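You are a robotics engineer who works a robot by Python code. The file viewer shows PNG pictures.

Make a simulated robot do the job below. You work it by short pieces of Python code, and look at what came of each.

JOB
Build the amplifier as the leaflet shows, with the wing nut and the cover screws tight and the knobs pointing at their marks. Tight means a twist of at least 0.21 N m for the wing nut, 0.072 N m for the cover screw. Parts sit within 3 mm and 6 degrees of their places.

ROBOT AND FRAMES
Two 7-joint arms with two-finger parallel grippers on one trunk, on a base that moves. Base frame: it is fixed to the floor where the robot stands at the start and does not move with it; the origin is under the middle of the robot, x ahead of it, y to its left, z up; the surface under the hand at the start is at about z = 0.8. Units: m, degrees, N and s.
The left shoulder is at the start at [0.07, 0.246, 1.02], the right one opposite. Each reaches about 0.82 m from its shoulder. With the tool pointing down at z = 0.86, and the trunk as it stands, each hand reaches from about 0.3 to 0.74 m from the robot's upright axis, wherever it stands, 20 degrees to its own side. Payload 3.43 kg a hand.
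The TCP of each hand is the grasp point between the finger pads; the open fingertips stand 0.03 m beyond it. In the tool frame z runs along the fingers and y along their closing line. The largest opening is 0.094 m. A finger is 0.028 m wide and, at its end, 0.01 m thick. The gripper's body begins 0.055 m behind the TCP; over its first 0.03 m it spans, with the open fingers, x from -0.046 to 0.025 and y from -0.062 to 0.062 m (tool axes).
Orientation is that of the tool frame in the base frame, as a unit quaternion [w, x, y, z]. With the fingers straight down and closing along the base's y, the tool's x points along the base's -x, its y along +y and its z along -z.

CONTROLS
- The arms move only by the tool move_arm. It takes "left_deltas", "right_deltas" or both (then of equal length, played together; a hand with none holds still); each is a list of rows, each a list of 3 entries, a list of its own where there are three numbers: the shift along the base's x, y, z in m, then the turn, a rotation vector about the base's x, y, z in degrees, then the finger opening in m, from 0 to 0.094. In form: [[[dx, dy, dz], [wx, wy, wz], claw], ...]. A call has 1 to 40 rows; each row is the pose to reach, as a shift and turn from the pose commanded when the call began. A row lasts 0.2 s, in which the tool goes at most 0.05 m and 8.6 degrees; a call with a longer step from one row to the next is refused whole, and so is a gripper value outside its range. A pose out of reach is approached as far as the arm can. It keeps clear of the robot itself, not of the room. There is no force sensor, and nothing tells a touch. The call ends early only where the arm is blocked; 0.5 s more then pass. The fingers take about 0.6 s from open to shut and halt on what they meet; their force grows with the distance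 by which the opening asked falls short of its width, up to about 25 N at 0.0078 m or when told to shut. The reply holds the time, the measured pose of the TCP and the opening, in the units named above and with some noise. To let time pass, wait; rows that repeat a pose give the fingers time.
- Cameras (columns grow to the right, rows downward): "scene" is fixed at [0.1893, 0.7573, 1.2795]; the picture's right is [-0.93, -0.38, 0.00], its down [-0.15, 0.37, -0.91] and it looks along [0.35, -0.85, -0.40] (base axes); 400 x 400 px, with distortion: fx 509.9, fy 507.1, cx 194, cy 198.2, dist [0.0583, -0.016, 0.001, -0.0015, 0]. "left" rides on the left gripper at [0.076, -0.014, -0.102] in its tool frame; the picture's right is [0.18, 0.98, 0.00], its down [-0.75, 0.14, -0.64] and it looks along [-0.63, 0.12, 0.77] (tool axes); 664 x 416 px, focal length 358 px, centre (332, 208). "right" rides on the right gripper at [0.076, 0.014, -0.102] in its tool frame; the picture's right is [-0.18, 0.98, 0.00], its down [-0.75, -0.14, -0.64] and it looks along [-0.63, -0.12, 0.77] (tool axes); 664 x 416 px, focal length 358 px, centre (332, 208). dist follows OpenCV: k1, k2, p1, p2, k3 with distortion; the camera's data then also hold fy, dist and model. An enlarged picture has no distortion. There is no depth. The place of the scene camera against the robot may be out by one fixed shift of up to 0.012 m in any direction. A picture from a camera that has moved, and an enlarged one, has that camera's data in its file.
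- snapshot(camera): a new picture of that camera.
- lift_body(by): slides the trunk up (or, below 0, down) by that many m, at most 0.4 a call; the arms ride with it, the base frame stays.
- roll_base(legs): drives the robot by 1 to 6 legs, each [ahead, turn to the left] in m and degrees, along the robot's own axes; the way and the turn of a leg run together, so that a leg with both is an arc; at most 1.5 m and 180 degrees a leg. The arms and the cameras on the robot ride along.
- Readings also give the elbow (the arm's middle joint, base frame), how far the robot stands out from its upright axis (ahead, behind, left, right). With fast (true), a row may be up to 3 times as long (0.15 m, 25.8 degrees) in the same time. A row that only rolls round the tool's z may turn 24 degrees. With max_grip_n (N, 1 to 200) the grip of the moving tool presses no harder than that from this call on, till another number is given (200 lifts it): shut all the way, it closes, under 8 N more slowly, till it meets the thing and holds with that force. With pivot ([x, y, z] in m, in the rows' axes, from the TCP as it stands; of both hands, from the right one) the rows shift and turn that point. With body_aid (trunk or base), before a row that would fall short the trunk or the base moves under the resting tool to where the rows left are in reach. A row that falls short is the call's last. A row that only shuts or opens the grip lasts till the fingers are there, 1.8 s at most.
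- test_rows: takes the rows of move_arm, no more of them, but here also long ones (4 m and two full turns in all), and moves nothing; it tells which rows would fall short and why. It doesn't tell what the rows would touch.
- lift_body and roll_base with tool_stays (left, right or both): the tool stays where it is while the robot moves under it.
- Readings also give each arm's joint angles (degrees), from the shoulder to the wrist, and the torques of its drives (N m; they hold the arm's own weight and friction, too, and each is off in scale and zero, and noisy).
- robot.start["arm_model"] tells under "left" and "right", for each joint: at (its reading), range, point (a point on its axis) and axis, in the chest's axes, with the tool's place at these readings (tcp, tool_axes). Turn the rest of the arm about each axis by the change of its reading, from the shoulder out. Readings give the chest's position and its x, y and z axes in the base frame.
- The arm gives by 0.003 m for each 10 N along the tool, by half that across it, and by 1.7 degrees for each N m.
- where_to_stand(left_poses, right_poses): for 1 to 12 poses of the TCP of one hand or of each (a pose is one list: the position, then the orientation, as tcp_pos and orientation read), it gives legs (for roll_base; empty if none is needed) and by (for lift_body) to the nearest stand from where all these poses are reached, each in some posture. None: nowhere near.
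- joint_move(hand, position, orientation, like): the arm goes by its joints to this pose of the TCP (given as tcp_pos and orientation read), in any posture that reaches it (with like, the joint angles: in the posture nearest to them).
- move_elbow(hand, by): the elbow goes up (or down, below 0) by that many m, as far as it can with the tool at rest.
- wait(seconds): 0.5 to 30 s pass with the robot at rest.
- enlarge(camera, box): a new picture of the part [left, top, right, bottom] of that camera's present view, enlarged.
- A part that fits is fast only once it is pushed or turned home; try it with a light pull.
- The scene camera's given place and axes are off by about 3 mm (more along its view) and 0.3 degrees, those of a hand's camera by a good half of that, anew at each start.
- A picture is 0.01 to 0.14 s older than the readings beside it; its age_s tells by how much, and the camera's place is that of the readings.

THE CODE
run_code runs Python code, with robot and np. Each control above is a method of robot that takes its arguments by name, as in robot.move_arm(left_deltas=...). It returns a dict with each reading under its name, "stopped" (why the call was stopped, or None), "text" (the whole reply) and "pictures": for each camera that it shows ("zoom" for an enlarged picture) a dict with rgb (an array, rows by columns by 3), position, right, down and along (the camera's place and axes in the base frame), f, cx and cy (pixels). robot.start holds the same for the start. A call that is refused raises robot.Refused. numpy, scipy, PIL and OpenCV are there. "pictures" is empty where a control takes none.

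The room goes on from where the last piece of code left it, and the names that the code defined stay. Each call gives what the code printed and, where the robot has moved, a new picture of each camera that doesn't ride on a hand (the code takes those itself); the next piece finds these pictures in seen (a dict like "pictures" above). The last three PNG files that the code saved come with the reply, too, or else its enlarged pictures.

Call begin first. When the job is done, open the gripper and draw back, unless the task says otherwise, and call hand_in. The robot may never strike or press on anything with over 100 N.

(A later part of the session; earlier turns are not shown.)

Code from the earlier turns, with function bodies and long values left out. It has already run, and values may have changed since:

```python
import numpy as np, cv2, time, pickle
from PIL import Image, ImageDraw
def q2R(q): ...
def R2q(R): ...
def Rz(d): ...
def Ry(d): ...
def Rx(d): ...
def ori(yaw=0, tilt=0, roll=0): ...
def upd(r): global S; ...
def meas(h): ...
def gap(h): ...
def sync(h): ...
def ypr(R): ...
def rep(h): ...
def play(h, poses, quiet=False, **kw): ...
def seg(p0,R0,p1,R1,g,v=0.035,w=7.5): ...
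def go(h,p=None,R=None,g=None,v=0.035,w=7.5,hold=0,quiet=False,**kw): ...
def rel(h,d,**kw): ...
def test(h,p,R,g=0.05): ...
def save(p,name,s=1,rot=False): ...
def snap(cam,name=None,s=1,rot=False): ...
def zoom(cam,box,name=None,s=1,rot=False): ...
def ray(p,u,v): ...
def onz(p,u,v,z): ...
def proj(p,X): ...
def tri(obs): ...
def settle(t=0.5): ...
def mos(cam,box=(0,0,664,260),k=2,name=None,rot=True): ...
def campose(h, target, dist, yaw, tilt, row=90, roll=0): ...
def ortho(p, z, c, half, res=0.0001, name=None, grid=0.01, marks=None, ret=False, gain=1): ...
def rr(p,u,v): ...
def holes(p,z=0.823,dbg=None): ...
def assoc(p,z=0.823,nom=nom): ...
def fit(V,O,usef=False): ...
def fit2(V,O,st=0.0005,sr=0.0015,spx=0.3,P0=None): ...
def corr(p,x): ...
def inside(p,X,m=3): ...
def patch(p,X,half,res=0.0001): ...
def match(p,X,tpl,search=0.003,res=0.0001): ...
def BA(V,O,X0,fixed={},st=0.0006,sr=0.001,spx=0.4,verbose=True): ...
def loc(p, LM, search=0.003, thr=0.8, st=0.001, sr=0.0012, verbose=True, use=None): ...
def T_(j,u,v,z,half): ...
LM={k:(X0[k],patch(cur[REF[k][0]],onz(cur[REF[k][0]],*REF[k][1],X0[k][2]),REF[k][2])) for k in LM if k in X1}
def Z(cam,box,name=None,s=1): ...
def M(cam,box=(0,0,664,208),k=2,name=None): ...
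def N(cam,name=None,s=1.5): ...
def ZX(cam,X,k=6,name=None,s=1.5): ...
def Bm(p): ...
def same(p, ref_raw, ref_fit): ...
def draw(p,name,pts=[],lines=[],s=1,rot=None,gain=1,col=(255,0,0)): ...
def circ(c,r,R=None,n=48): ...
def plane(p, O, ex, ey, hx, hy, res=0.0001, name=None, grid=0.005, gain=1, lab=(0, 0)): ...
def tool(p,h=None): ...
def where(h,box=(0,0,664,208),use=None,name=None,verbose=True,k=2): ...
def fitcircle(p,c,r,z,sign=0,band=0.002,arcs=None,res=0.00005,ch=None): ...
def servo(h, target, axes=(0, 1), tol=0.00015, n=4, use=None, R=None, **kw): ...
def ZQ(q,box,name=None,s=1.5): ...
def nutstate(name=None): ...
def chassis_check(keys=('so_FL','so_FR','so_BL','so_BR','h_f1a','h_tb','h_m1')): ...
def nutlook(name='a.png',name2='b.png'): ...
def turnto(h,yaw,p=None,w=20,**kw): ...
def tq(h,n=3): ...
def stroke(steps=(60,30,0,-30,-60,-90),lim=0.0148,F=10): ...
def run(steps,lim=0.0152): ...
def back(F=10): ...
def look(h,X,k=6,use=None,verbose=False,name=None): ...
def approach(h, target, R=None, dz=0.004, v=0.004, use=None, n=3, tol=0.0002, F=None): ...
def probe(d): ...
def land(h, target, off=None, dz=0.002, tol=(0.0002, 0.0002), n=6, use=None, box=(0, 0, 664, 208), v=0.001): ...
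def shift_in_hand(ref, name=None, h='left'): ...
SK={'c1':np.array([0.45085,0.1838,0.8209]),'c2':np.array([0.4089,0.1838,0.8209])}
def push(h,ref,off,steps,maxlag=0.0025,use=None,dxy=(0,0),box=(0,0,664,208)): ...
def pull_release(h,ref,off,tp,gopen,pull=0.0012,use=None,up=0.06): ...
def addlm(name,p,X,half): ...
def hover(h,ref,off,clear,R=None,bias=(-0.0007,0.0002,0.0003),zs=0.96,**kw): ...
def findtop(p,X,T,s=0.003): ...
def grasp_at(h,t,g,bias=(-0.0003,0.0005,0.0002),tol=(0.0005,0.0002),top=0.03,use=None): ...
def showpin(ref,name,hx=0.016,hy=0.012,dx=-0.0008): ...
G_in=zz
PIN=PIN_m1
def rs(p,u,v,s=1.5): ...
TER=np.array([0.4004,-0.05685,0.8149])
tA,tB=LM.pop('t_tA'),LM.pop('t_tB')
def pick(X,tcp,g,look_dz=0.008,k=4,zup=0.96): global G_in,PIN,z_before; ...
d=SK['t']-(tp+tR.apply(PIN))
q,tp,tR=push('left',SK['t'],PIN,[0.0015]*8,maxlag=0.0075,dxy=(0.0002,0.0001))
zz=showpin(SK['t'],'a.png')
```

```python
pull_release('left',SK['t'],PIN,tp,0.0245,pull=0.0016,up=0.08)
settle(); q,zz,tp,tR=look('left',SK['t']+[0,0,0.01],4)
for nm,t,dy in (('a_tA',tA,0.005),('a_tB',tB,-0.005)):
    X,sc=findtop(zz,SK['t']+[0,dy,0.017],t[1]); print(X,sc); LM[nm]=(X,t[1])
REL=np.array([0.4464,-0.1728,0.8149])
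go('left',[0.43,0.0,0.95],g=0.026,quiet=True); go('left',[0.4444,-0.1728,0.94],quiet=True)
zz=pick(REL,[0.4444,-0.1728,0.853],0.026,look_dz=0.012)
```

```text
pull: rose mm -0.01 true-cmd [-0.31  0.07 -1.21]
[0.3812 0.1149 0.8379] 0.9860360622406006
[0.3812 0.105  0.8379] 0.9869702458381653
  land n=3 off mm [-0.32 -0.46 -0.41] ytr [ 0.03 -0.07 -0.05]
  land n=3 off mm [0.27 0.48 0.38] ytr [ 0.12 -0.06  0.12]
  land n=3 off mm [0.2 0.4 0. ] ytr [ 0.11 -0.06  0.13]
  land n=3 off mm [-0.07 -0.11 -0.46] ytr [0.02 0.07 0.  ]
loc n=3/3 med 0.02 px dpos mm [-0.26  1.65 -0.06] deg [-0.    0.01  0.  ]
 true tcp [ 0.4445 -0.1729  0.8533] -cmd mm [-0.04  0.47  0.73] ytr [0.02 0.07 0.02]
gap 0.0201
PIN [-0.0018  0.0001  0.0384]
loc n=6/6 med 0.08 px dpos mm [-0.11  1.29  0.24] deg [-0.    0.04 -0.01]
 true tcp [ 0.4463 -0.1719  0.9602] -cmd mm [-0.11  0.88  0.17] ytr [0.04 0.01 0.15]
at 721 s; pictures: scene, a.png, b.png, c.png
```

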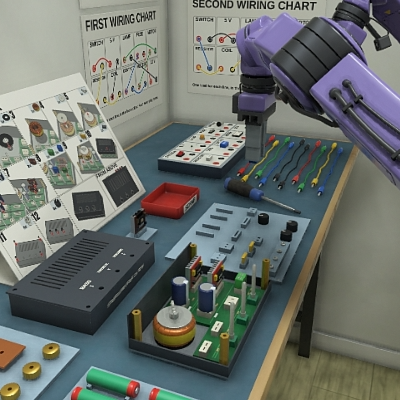

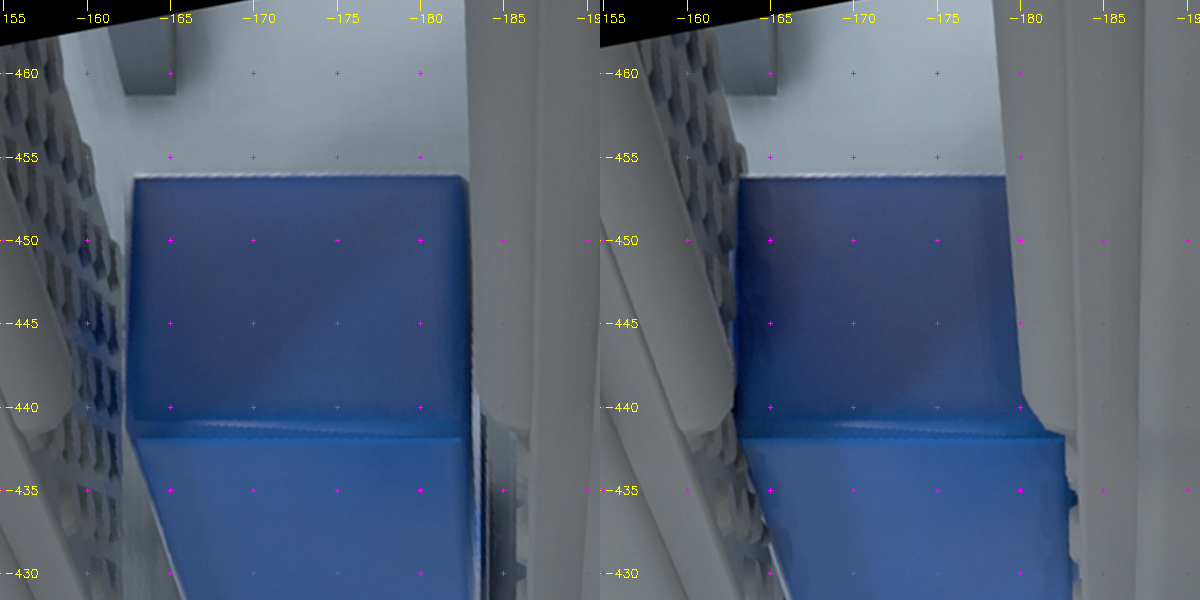

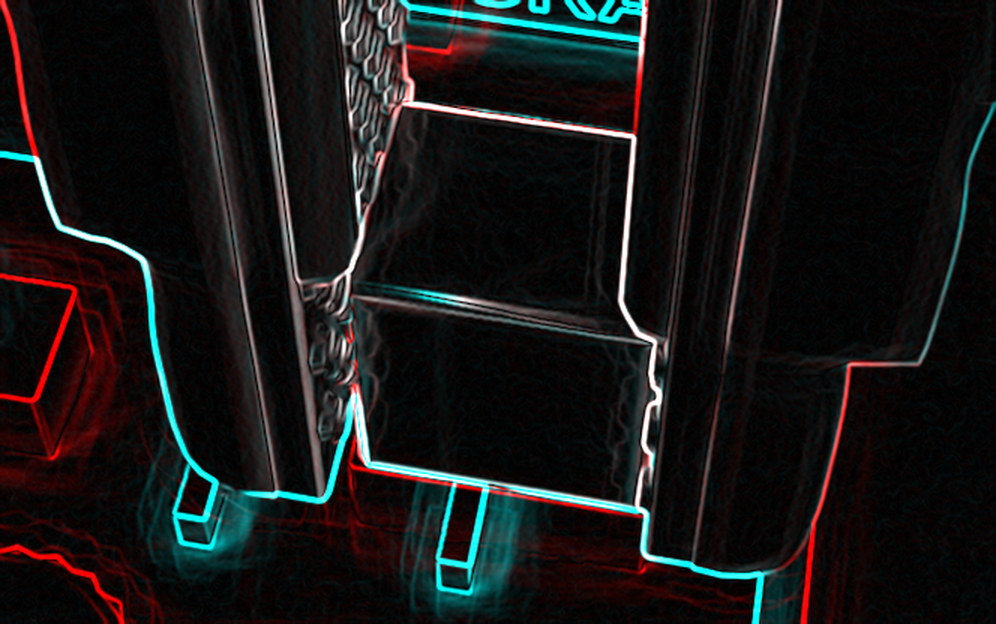

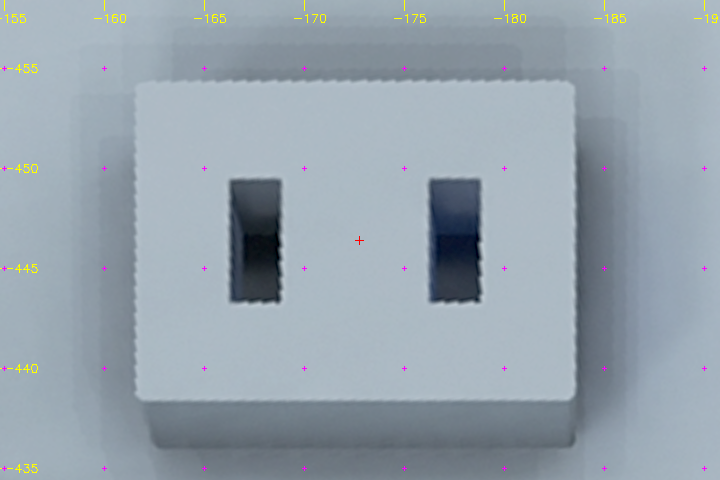

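```python
PIN[1]=0.0
q,tp,tR=hover('left',SK['r'],PIN,0.0085,tol=(0.00025,0.00015),n=12)
save(q,'b.png',1,True)
d=SK['r']-(tp+tR.apply(PIN))
if np.abs(d[:2]).max()<0.00026:
    q,tp,tR=push('left',SK['r'],PIN,[0.002,0.0015,0.0015,0.0015],maxlag=0.0026)
zz=showpin(SK['r'],'a.png')
```

```text
land n=12 off mm [-0.39  0.18  0.03] ytr [ 0.05 -0.07  0.09]
  land n=12 off mm [ 0.23  0.   -0.21] ytr [ 0.05 -0.06  0.09]
  push n=12 pin-ref mm [-0.02  0.07  6.74] true-cmd [-0.33  0.    0.51] ytr [0.06 0.   0.13] gap 0.0201 tq [10.43, -0.48, 6.49, -1.54] 
  push n=11 pin-ref mm [-0.2   0.13  6.23] true-cmd [-0.54  0.18  1.49] ytr [ 0.05  0.03 -0.05] gap 0.0201 tq [10.02, -0.26, 5.18, -1.27] 
  push n=11 pin-ref mm [-0.24  0.08  5.27] true-cmd [-0.55  0.04  2.04] ytr [0.05 0.02 0.09] gap 0.0201 tq [9.56, -0.81, 5.6, -1.26] 
  push n=10 pin-ref mm [-0.2   0.07  4.64] true-cmd [-0.56 -0.02  2.9 ] ytr [0.04 0.08 0.16] gap 0.0201 tq [8.81, -1.2, 4.77, -1.02]
at 734 s; pictures: scene, b.png, a.png
```

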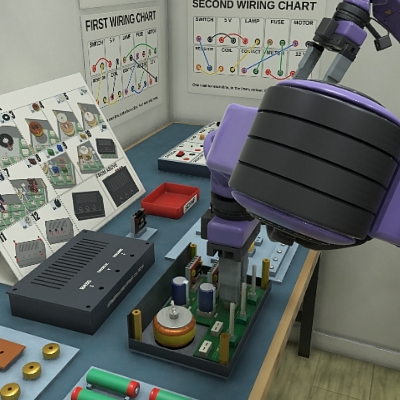

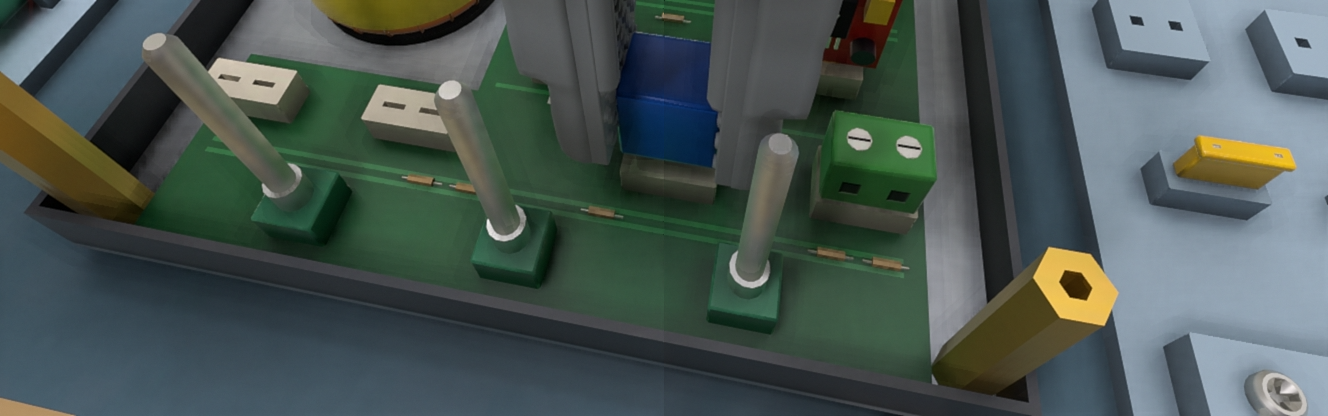

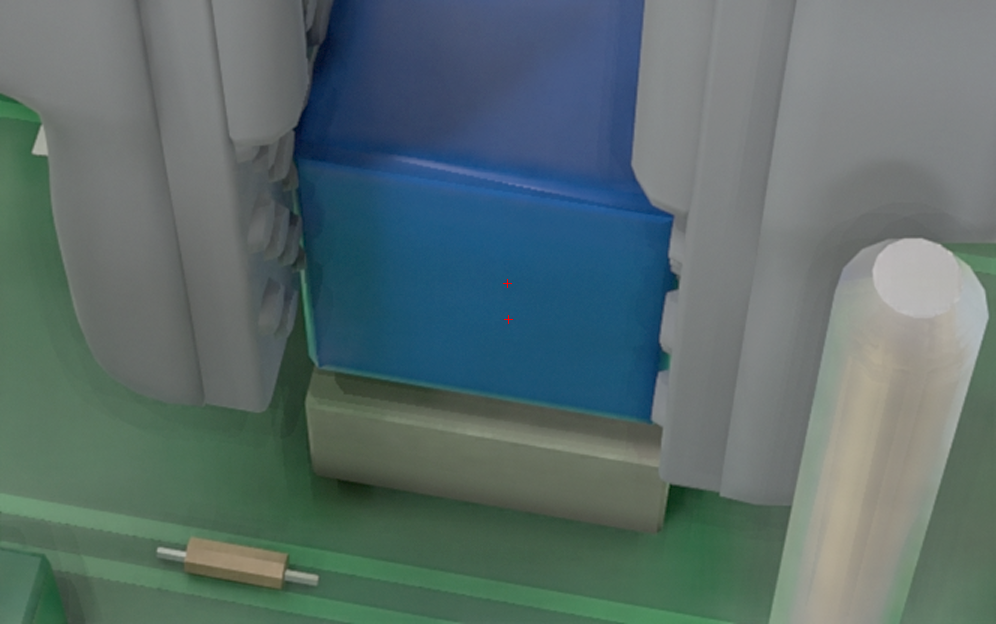

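```python
for k in ('h_ra','h_rb'): LM.pop(k,None)
q,tp,tR=push('left',SK['r'],PIN,[0.0015]*9,maxlag=0.0082,dxy=(0.0001,0.0))
zz=showpin(SK['r'],'a.png'); shift_in_hand(G_in,'b.png')
```

```text
push n=10 pin-ref mm [-0.2   0.07  4.47] true-cmd [-0.67 -0.03  4.24] ytr [0.04 0.1  0.17] gap 0.0201 tq [8.57, -1.22, 4.7, -0.7] 
  push n=9 pin-ref mm [-0.14  0.07  3.45] true-cmd [-0.64 -0.05  4.72] ytr [0.05 0.13 0.21] gap 0.0201 tq [7.64, -1.35, 3.87, -0.52] 
  push n=9 pin-ref mm [-0.15  0.09  2.74] true-cmd [-0.71  0.07  5.5 ] ytr [0.05 0.22 0.05] gap 0.0201 tq [7.14, -1.1, 2.77, 0.25] 
  push n=8 pin-ref mm [-0.2   0.08  0.34] true-cmd [-0.68 -0.03  4.6 ] ytr [0.06 0.11 0.18] gap 0.0201 tq [7.77, -1.26, 3.9, -0.3] 
  push n=8 pin-ref mm [-0.18  0.07 -0.36] true-cmd [-0.67 -0.04  5.41] ytr [0.05 0.12 0.19] gap 0.0201 tq [7.47, -1.29, 3.57, -0.17] 
  push n=8 pin-ref mm [-0.18  0.07 -0.38] true-cmd [-0.72 -0.05  6.88] ytr [0.05 0.19 0.2 ] gap 0.0201 tq [6.23, -1.7, 2.55, 0.31] 
  push n=8 pin-ref mm [-0.18  0.06 -0.41] true-cmd [-0.73 -0.07  8.36] ytr [0.04 0.22 0.21] gap 0.0201 tq [5.66, -2.07, 1.81, 0.58]
at 742 s; pictures: scene, a.png, b.png
```

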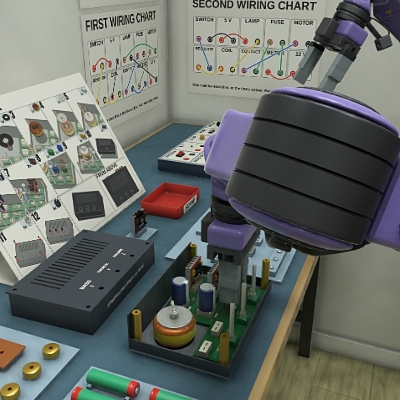

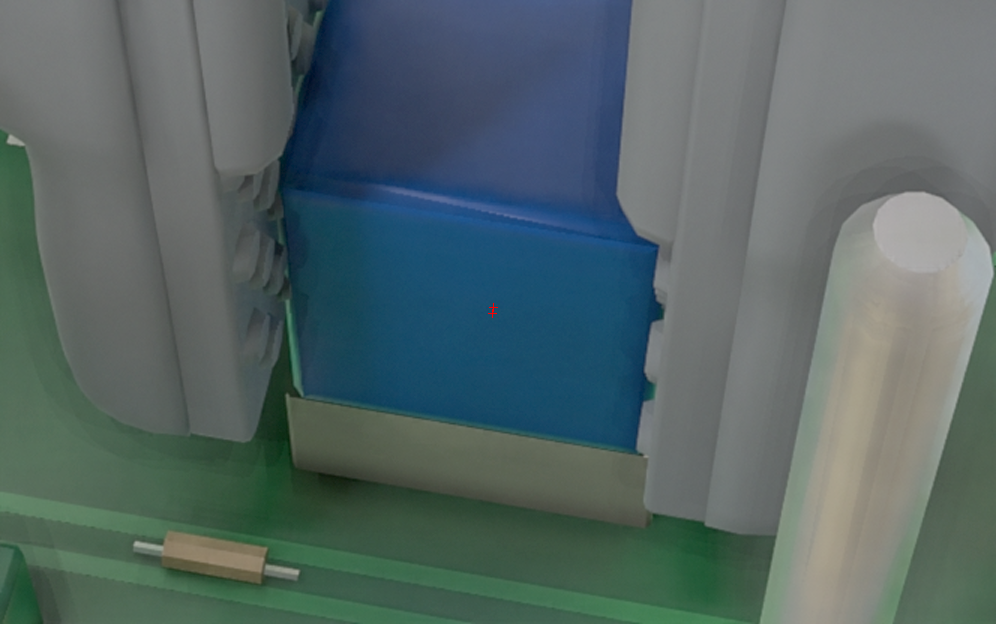

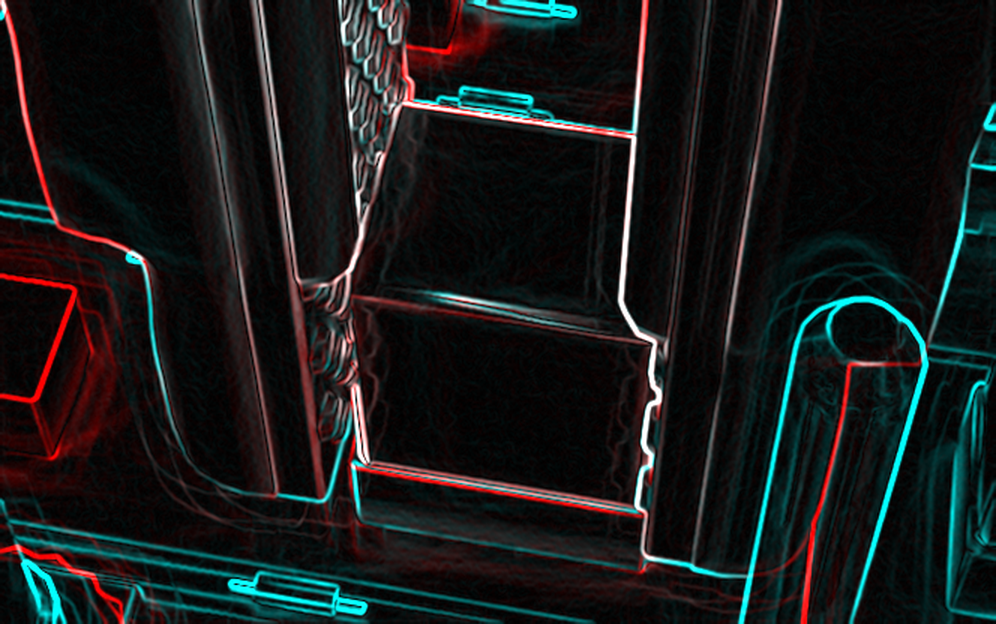

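```python
pull_release('left',SK['r'],PIN,tp,0.0245,pull=0.0016,up=0.08)
go('left',[0.4003,0.0291,0.94],g=0.026,quiet=True); go('left',[0.4003,0.0291,0.89],quiet=True); settle()
q,zz,tp,tR=look('left',[0.4003,0.008,0.82],3,verbose=True)
ortho(zz,0.8272,(0.398,0.008),(0.014,0.036),0.00007,'a.png',grid=0.005,gain=1.2)
save(q,'b.png',1,True)
```

```text
pull: rose mm 0.05 true-cmd [-0.24  0.12 -1.15]
loc n=14/15 med 0.21 px dpos mm [-0.11  0.29  1.19] deg [-0.1   0.02  0.02]
 true tcp [0.3998 0.0298 0.8903] -cmd mm [-0.53  0.65  0.28] ytr [ 0.02 -0.    0.04]
at 751 s; pictures: scene, a.png, b.png
```

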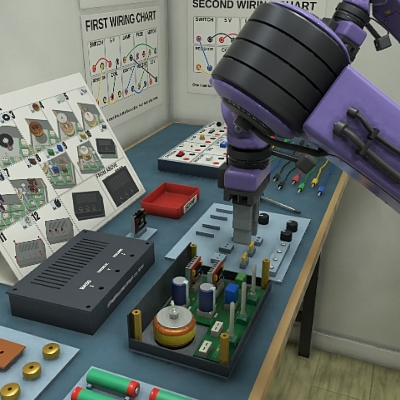

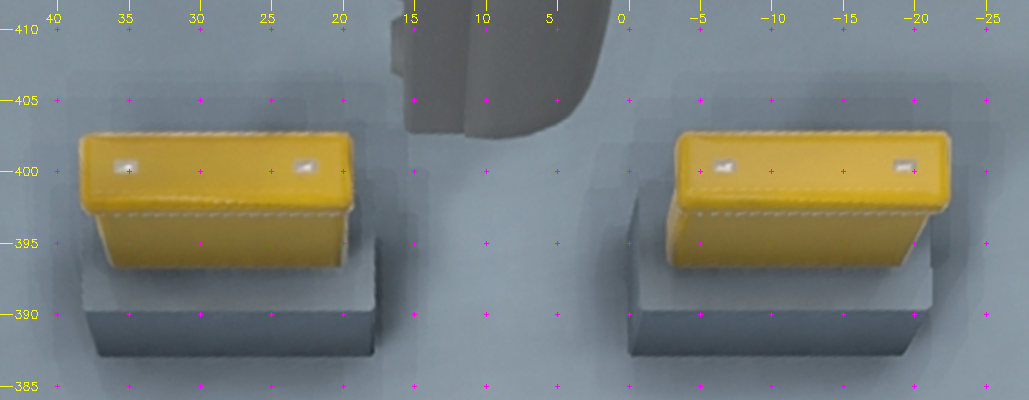

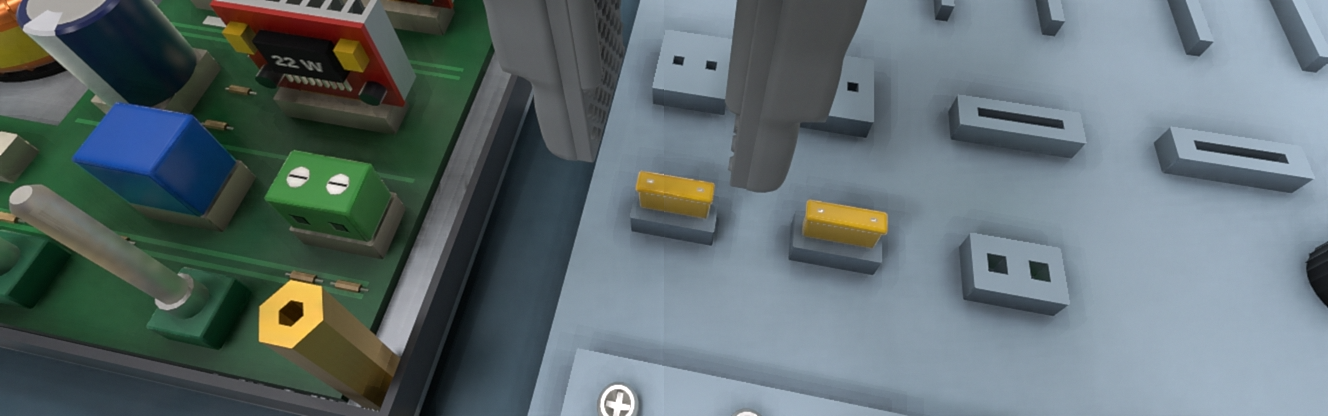

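```python
FU1=np.array([0.40035,0.02895,0.8149]); FU2=np.array([0.4004,-0.0129,0.8149])
tF=LM.pop('t_f1')
zz=pick(FU1,[0.40035,0.02895,0.8475],0.025,look_dz=0.00615,k=5)
```

```text
land n=6 off mm [-0.37  0.49 -1.36] ytr [ 0.02  0.06 -0.  ]
  land n=7 off mm [0.73 0.14 1.03] ytr [-0.01  0.06 -0.04]
  land n=6 off mm [-0.   -0.28  0.61] ytr [ 0.05 -0.01  0.01]
  land n=7 off mm [-0.2  -0.11 -0.16] ytr [ 0.01  0.04 -0.04]
loc n=6/6 med 0.13 px dpos mm [-0.18 -0.23 -1.28] deg [-0.04 -0.04 -0.01]
 true tcp [0.4004 0.0294 0.8475] -cmd mm [-0.27  0.5   0.84] ytr [ 0.05 -0.01  0.01]
gap 0.0177
PIN [ 0.     -0.0005  0.0326]
loc n=29/30 med 0.21 px dpos mm [-0.89  0.24 -0.7 ] deg [-0.08 -0.02 -0.03]
 true tcp [0.4005 0.0293 0.96  ] -cmd mm [0.19 0.33 0.03] ytr [0.06 0.03 0.05]
at 766 s; pictures: scene, a.png, b.png, c.png
```

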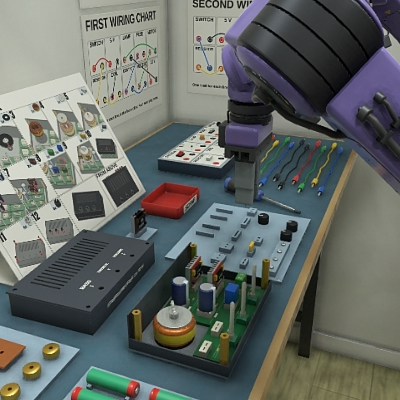

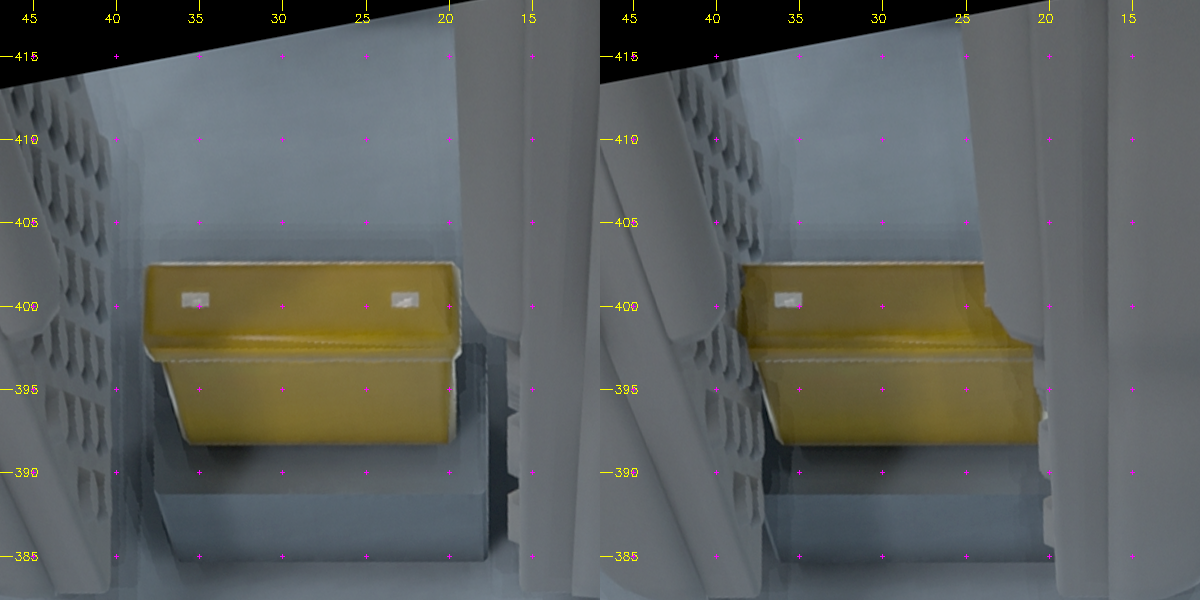

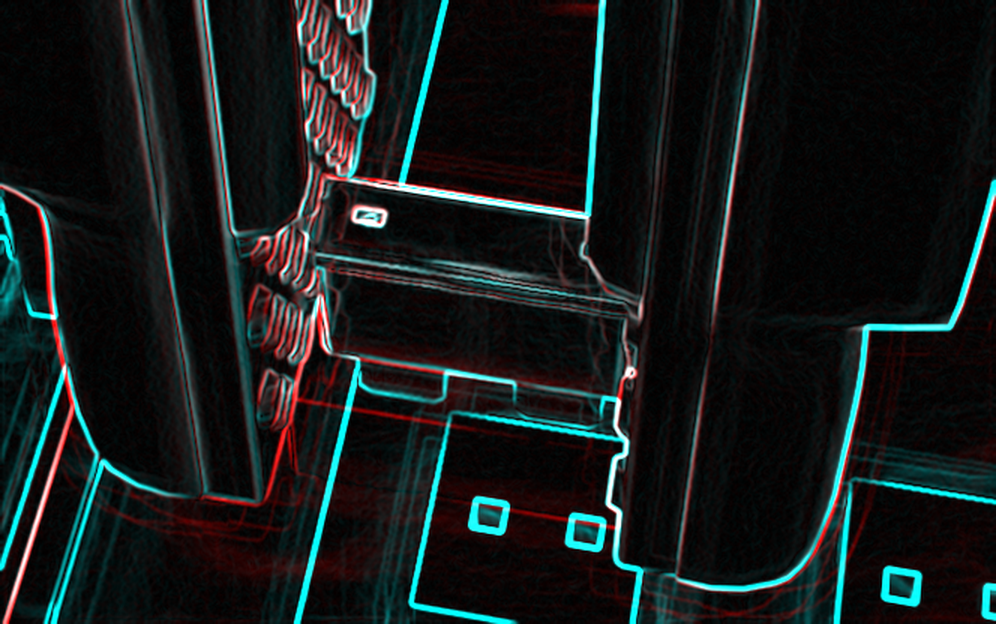

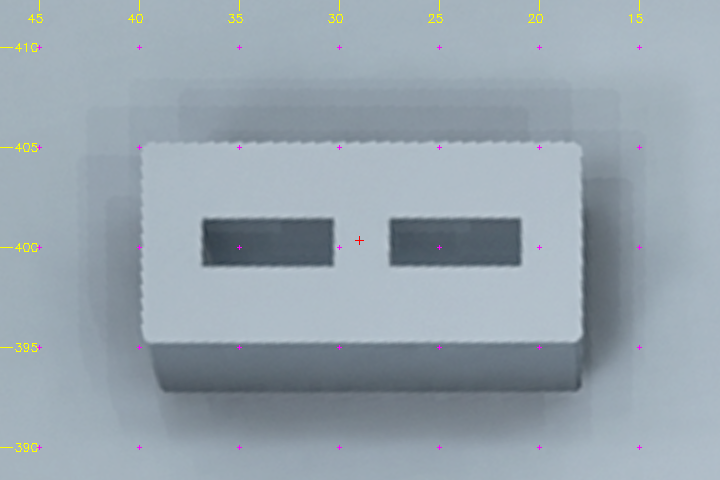

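```python
addlm('t_hf1',zz,[0.40025,0.0289,0.8149],(0.003,0.009))
PIN[1]=-0.0001
SK['f1']=np.array([0.37985,0.2616,0.8209]); SK['f2']=np.array([0.37992,0.2176,0.8209])
q,tp,tR=hover('left',SK['f1'],PIN,0.0085,tol=(0.00015,0.0002),n=12)
save(q,'b.png',1,True)
zz=showpin(SK['f1'],'a.png')
```

```text
land n=7 off mm [-0.09  0.27 -0.28] ytr [0.15 0.02 0.11]
  land n=7 off mm [-0.29  0.32 -0.43] ytr [ 0.11 -0.    0.19]
  land n=6 off mm [ 0.09 -0.58 -0.06] ytr [0.18 0.02 0.14]
  land n=6 off mm [-0.14 -0.54  0.29] ytr [0.19 0.02 0.14]
  land n=7 off mm [ 0.16 -0.16  0.12] ytr [0.14 0.02 0.13]
  land n=7 off mm [-0.05 -0.09  0.09] ytr [0.15 0.02 0.16]
at 781 s; pictures: scene, b.png, a.png
```

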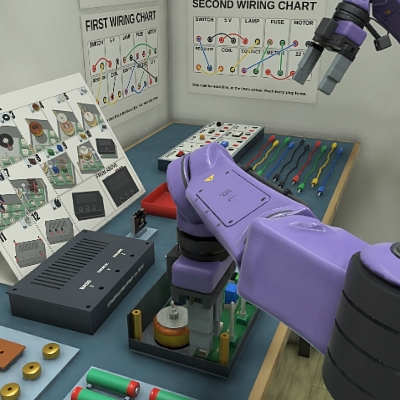

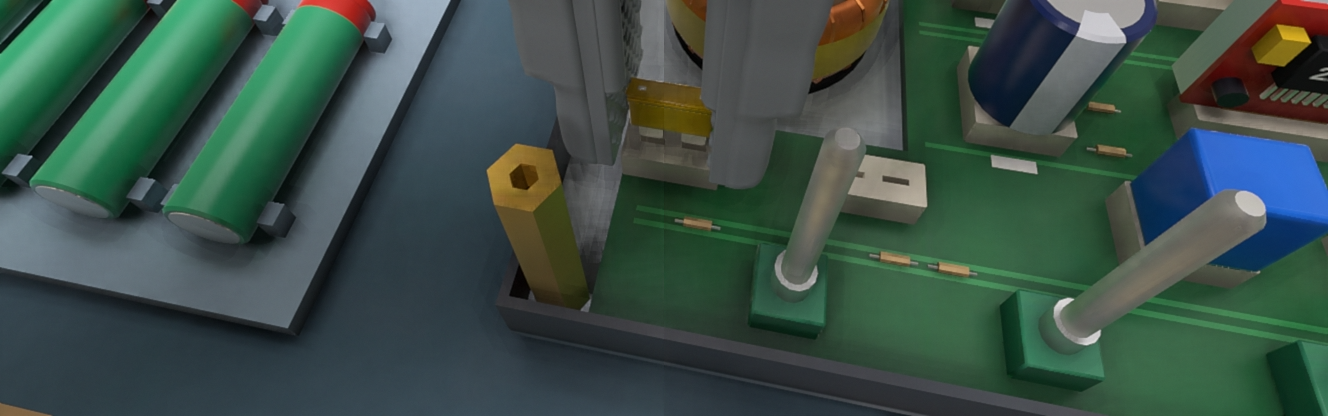

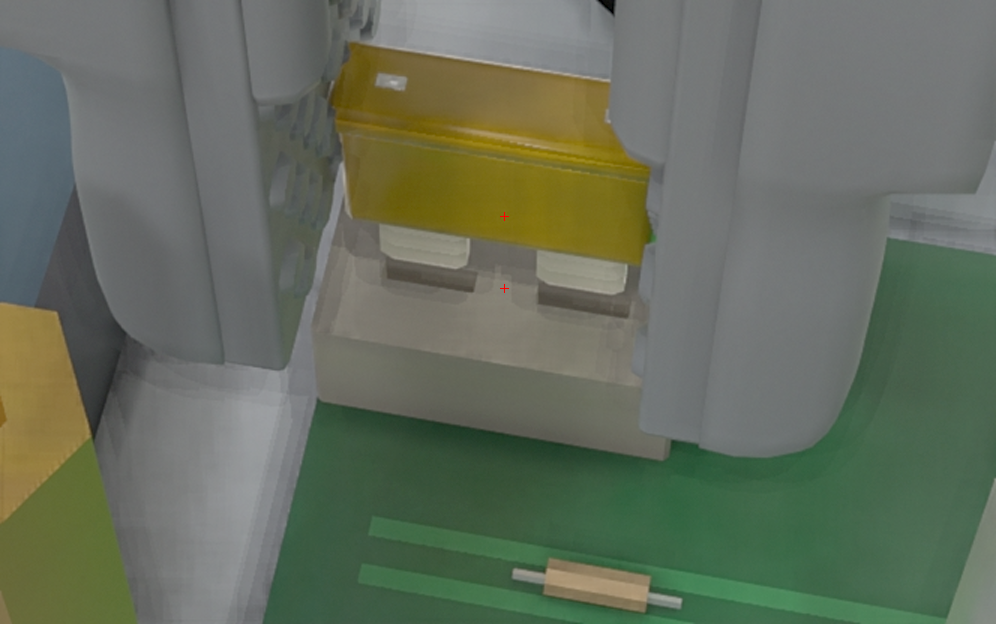

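```python
q,tp,tR=push('left',SK['f1'],PIN,[0.002,0.0015,0.0015,0.0015],maxlag=0.002,dxy=(0,-0.0001))
zz=showpin(SK['f1'],'a.png'); shift_in_hand(G_in,'b.png')
```

```text
push n=7 pin-ref mm [ 0.22 -0.01  6.8 ] true-cmd [-0.25  0.2   1.05] ytr [0.07 0.01 0.14] gap 0.0177 tq [8.51, -4.0, 6.74, -0.33] 
  push n=7 pin-ref mm [ 0.14 -0.07  6.14] true-cmd [-0.34  0.13  1.9 ] ytr [0.14 0.03 0.14] gap 0.0177 tq [7.8, -4.31, 6.49, -0.25] 
  push n=7 pin-ref mm [ 0.12 -0.17  5.38] true-cmd [-0.37  0.02  2.63] ytr [0.15 0.04 0.17] gap 0.0177 tq [7.85, -3.85, 5.93, -0.17]
at 784 s; pictures: scene, a.png, b.png
```

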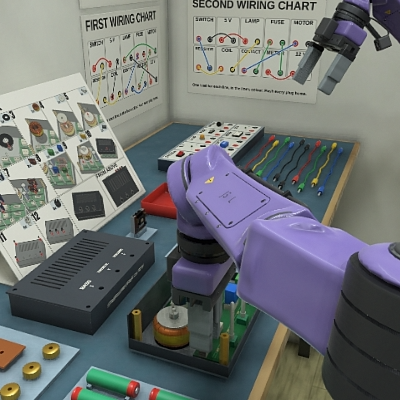

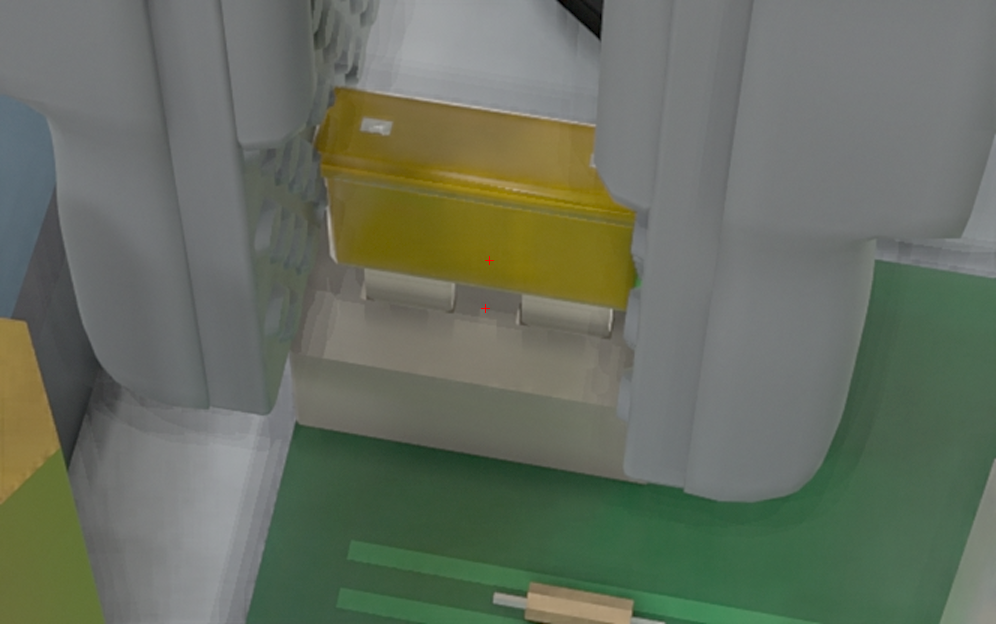

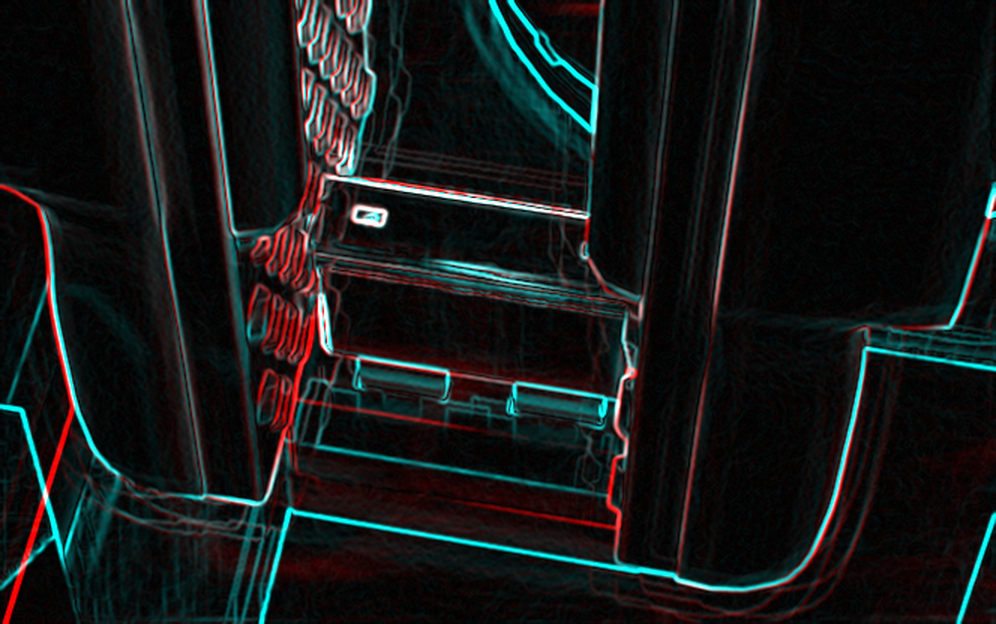

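```python
for k in ('h_f1a','h_f1b'): LM.pop(k,None)
q,tp,tR=push('left',SK['f1'],PIN,[0.0015]*9,maxlag=0.0080,dxy=(0,0.0002))
zz=showpin(SK['f1'],'a.png'); shift_in_hand(G_in,'b.png')
```

```text
push n=7 pin-ref mm [ 0.2  -0.28  4.76] true-cmd [-0.31 -0.31  3.52] ytr [0.08 0.09 0.2 ] gap 0.0177 tq [6.84, -3.89, 5.03, 0.05] 
  push n=6 pin-ref mm [ 0.11 -0.12  3.76] true-cmd [-0.45 -0.09  4.01] ytr [0.15 0.17 0.1 ] gap 0.0177 tq [6.39, -3.62, 4.41, 0.38] 
  push n=7 pin-ref mm [ 0.21 -0.23  2.77] true-cmd [-0.33 -0.3   4.52] ytr [0.08 0.14 0.27] gap 0.0177 tq [5.81, -3.89, 3.85, 0.52] 
  push n=6 pin-ref mm [ 0.23 -0.41  0.76] true-cmd [-0.26 -0.45  4.01] ytr [0.07 0.05 0.22] gap 0.0177 tq [6.32, -3.92, 4.66, 0.33] 
  push n=5 pin-ref mm [ 0.24 -0.42 -0.04] true-cmd [-0.31 -0.43  4.71] ytr [0.05 0.14 0.16] gap 0.0177 tq [5.73, -3.33, 3.77, 0.41] 
  push n=5 pin-ref mm [ 0.24 -0.43 -0.23] true-cmd [-0.36 -0.46  6.03] ytr [0.05 0.24 0.2 ] gap 0.0177 tq [4.71, -3.3, 2.03, 0.87] 
  push n=5 pin-ref mm [ 0.24 -0.43 -0.29] true-cmd [-0.41 -0.46  7.47] ytr [0.06 0.32 0.2 ] gap 0.0177 tq [3.76, -3.62, 1.48, 1.02] 
  push n=5 pin-ref mm [ 0.46 -0.45 -0.9 ] true-cmd [-0.19 -0.49  8.36] ytr [0.03 0.31 0.21] gap 0.0176 tq [3.28, -3.69, 1.39, 1.31]
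at 793 s; pictures: scene, a.png, b.png
```

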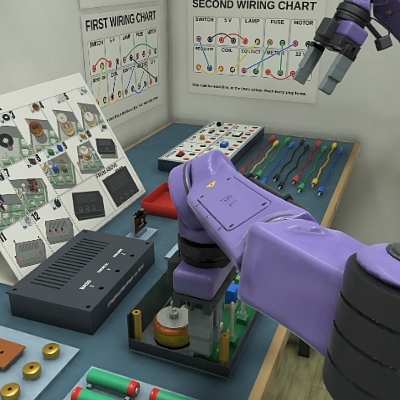

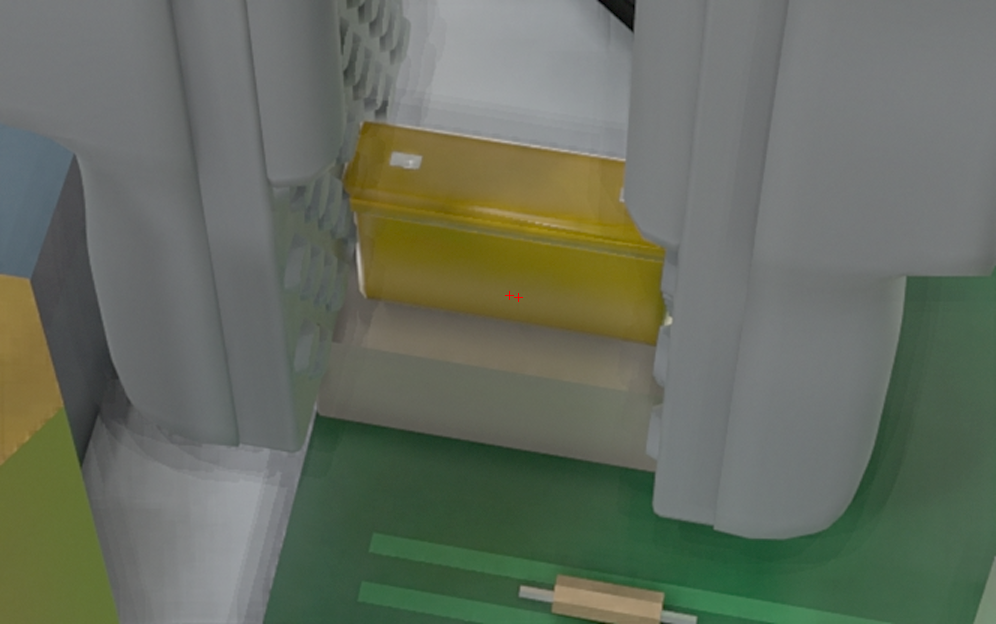

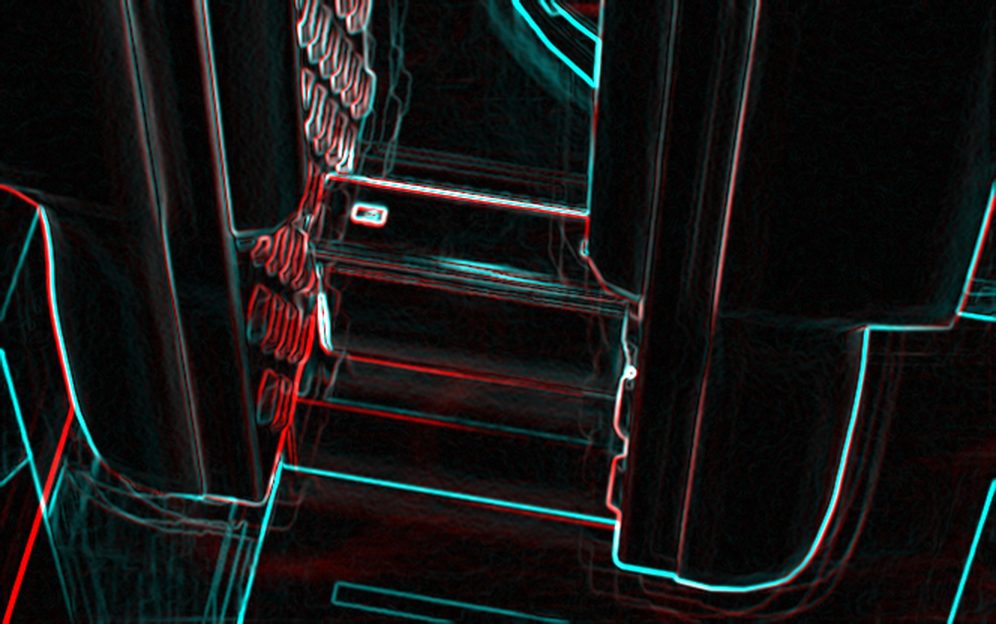

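```python
pull_release('left',SK['f1'],PIN,tp,0.023,pull=0.0016,up=0.08)
settle(); q,zz,tp,tR=look('left',SK['f1']+[0,0,0.01],5,verbose=True)
X,sc=findtop(zz,SK['f1']+[0,0,0.0123],tF[1]); print(X,sc); addlm('a_f1',zz,SK['f1']+[0,0,0.0123],(0.003,0.009))
chassis_check()
LM.pop('t_f2')
go('left',[0.40,0.10,0.95],g=0.025,quiet=True); go('left',[FU2[0],FU2[1],0.93],quiet=True)
zz=pick(FU2,[FU2[0],FU2[1],0.8475],0.025,look_dz=0.00615,k=5)
```

```text
pull: rose mm 0.02 true-cmd [-0.17  0.07 -1.18]
loc n=17/18 med 0.33 px dpos mm [-0.34  0.44 -0.2 ] deg [-0.06  0.08  0.02]
 true tcp [0.3805 0.2612 0.9318] -cmd mm [-0.12  0.06  0.74] ytr [0.07 0.11 0.06]
[0.38   0.2612 0.8332] 0.9480009078979492
chassis {'so_FL': [-0.03, 0.27], 'so_FR': [-0.32, 0.13], 'so_BL': [0.15, 0.1]}
  land n=5 off mm [ 0.28 -0.29  0.54] ytr [0.02 0.03 0.15]
  land n=5 off mm [-0.03  0.19 -1.05] ytr [0.03 0.   0.16]
loc n=5/5 med 0.12 px dpos mm [-1.28  0.44  0.09] deg [-0.01  0.   -0.  ]
 true tcp [ 0.4005 -0.0133  0.8484] -cmd mm [-0.5   0.44  0.57] ytr [ 0.03 -0.01  0.17]
gap 0.0177
PIN [0.0001 0.0003 0.0335]
loc n=22/23 med 0.20 px dpos mm [-0.05  0.37  0.4 ] deg [-0.07 -0.02  0.04]
 true tcp [ 0.3996 -0.0125  0.9607] -cmd mm [-0.76  0.41  0.7 ] ytr [0.04 0.12 0.23]
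at 816 s; pictures: scene, a.png, b.png, c.png
```

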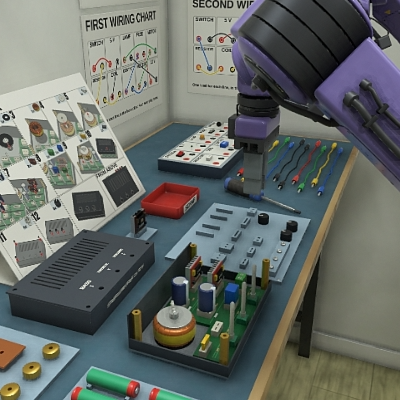

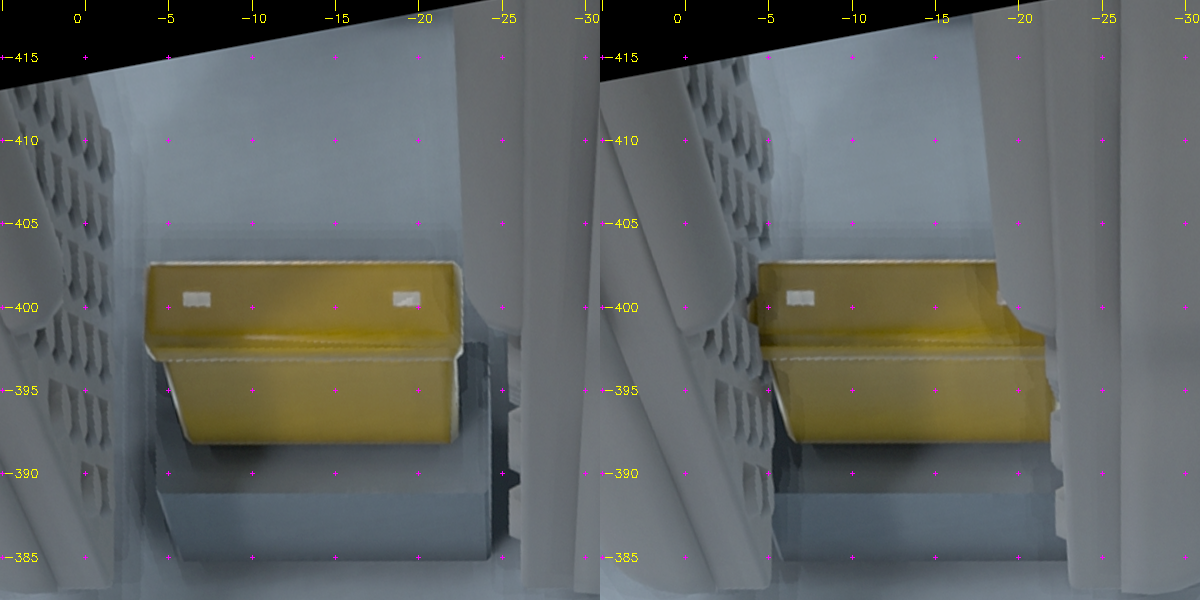

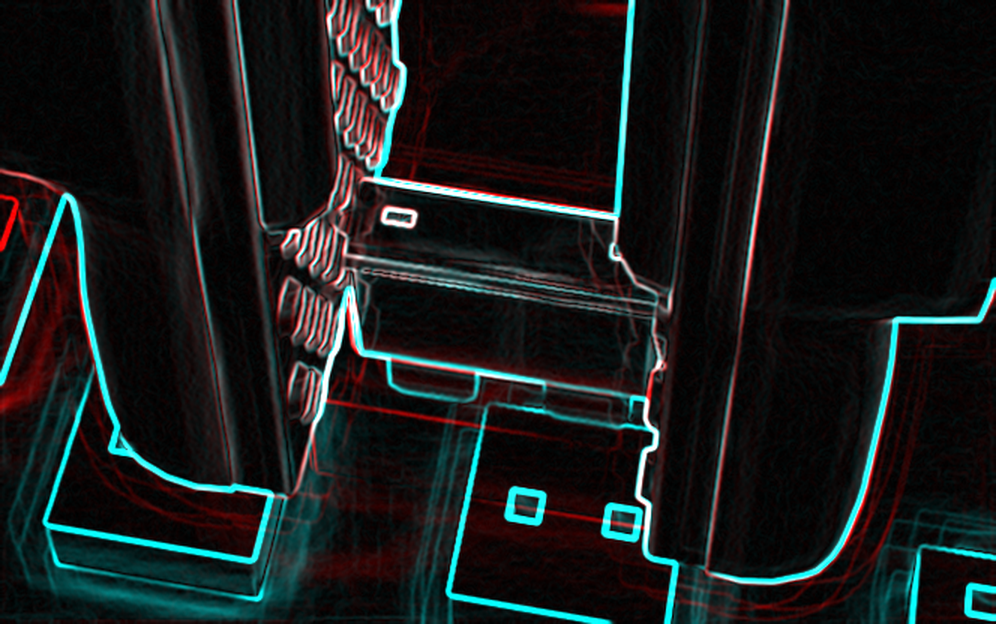

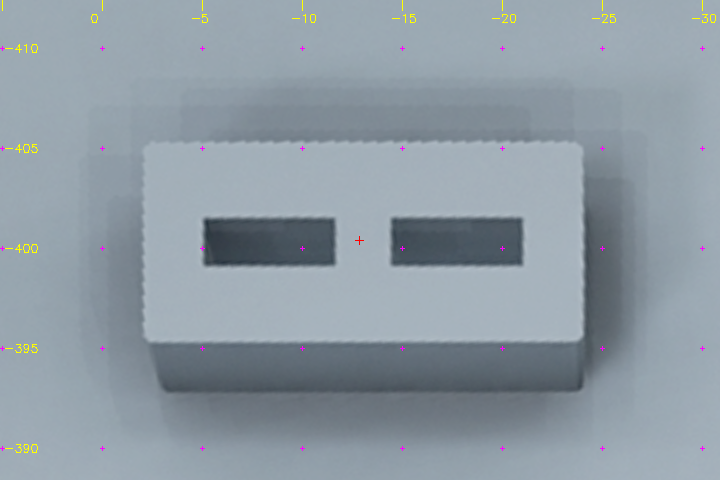

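```python
addlm('t_hf2',zz,[0.4003,-0.0130,0.8149],(0.003,0.009))
PIN[1]=0.0
q,tp,tR=hover('left',SK['f2'],PIN,0.0085,tol=(0.00016,0.0002),n=12)
d=SK['f2']-(tp+tR.apply(PIN))
if np.abs(d[:2]).max()<0.00021:
    q,tp,tR=push('left',SK['f2'],PIN,[0.002,0.0015,0.0015,0.0015],maxlag=0.002)
zz=showpin(SK['f2'],'a.png'); shift_in_hand(G_in,'b.png')
```

```text
land n=4 off mm [-0.45  0.22 -0.48] ytr [ 0.09 -0.01  0.26]
  land n=5 off mm [-0.15 -0.59 -0.35] ytr [0.05 0.02 0.21]
  land n=5 off mm [ 0.1  -0.16  0.19] ytr [0.05 0.01 0.22]
  push n=4 pin-ref mm [0.13 0.14 6.56] true-cmd [-0.05  0.24  1.02] ytr [0.08 0.01 0.3 ] gap 0.0177 tq [9.37, -2.4, 6.38, -0.54] 
  push n=4 pin-ref mm [0.15 0.01 5.73] true-cmd [-0.05  0.11  1.69] ytr [0.08 0.03 0.3 ] gap 0.0177 tq [8.66, -3.02, 6.07, -0.78] 
  push n=4 pin-ref mm [ 0.14 -0.09  5.15] true-cmd [-0.06  0.02  2.6 ] ytr [0.08 0.04 0.3 ] gap 0.0177 tq [8.49, -2.68, 5.54, -0.67]
at 829 s; pictures: scene, a.png, b.png
```

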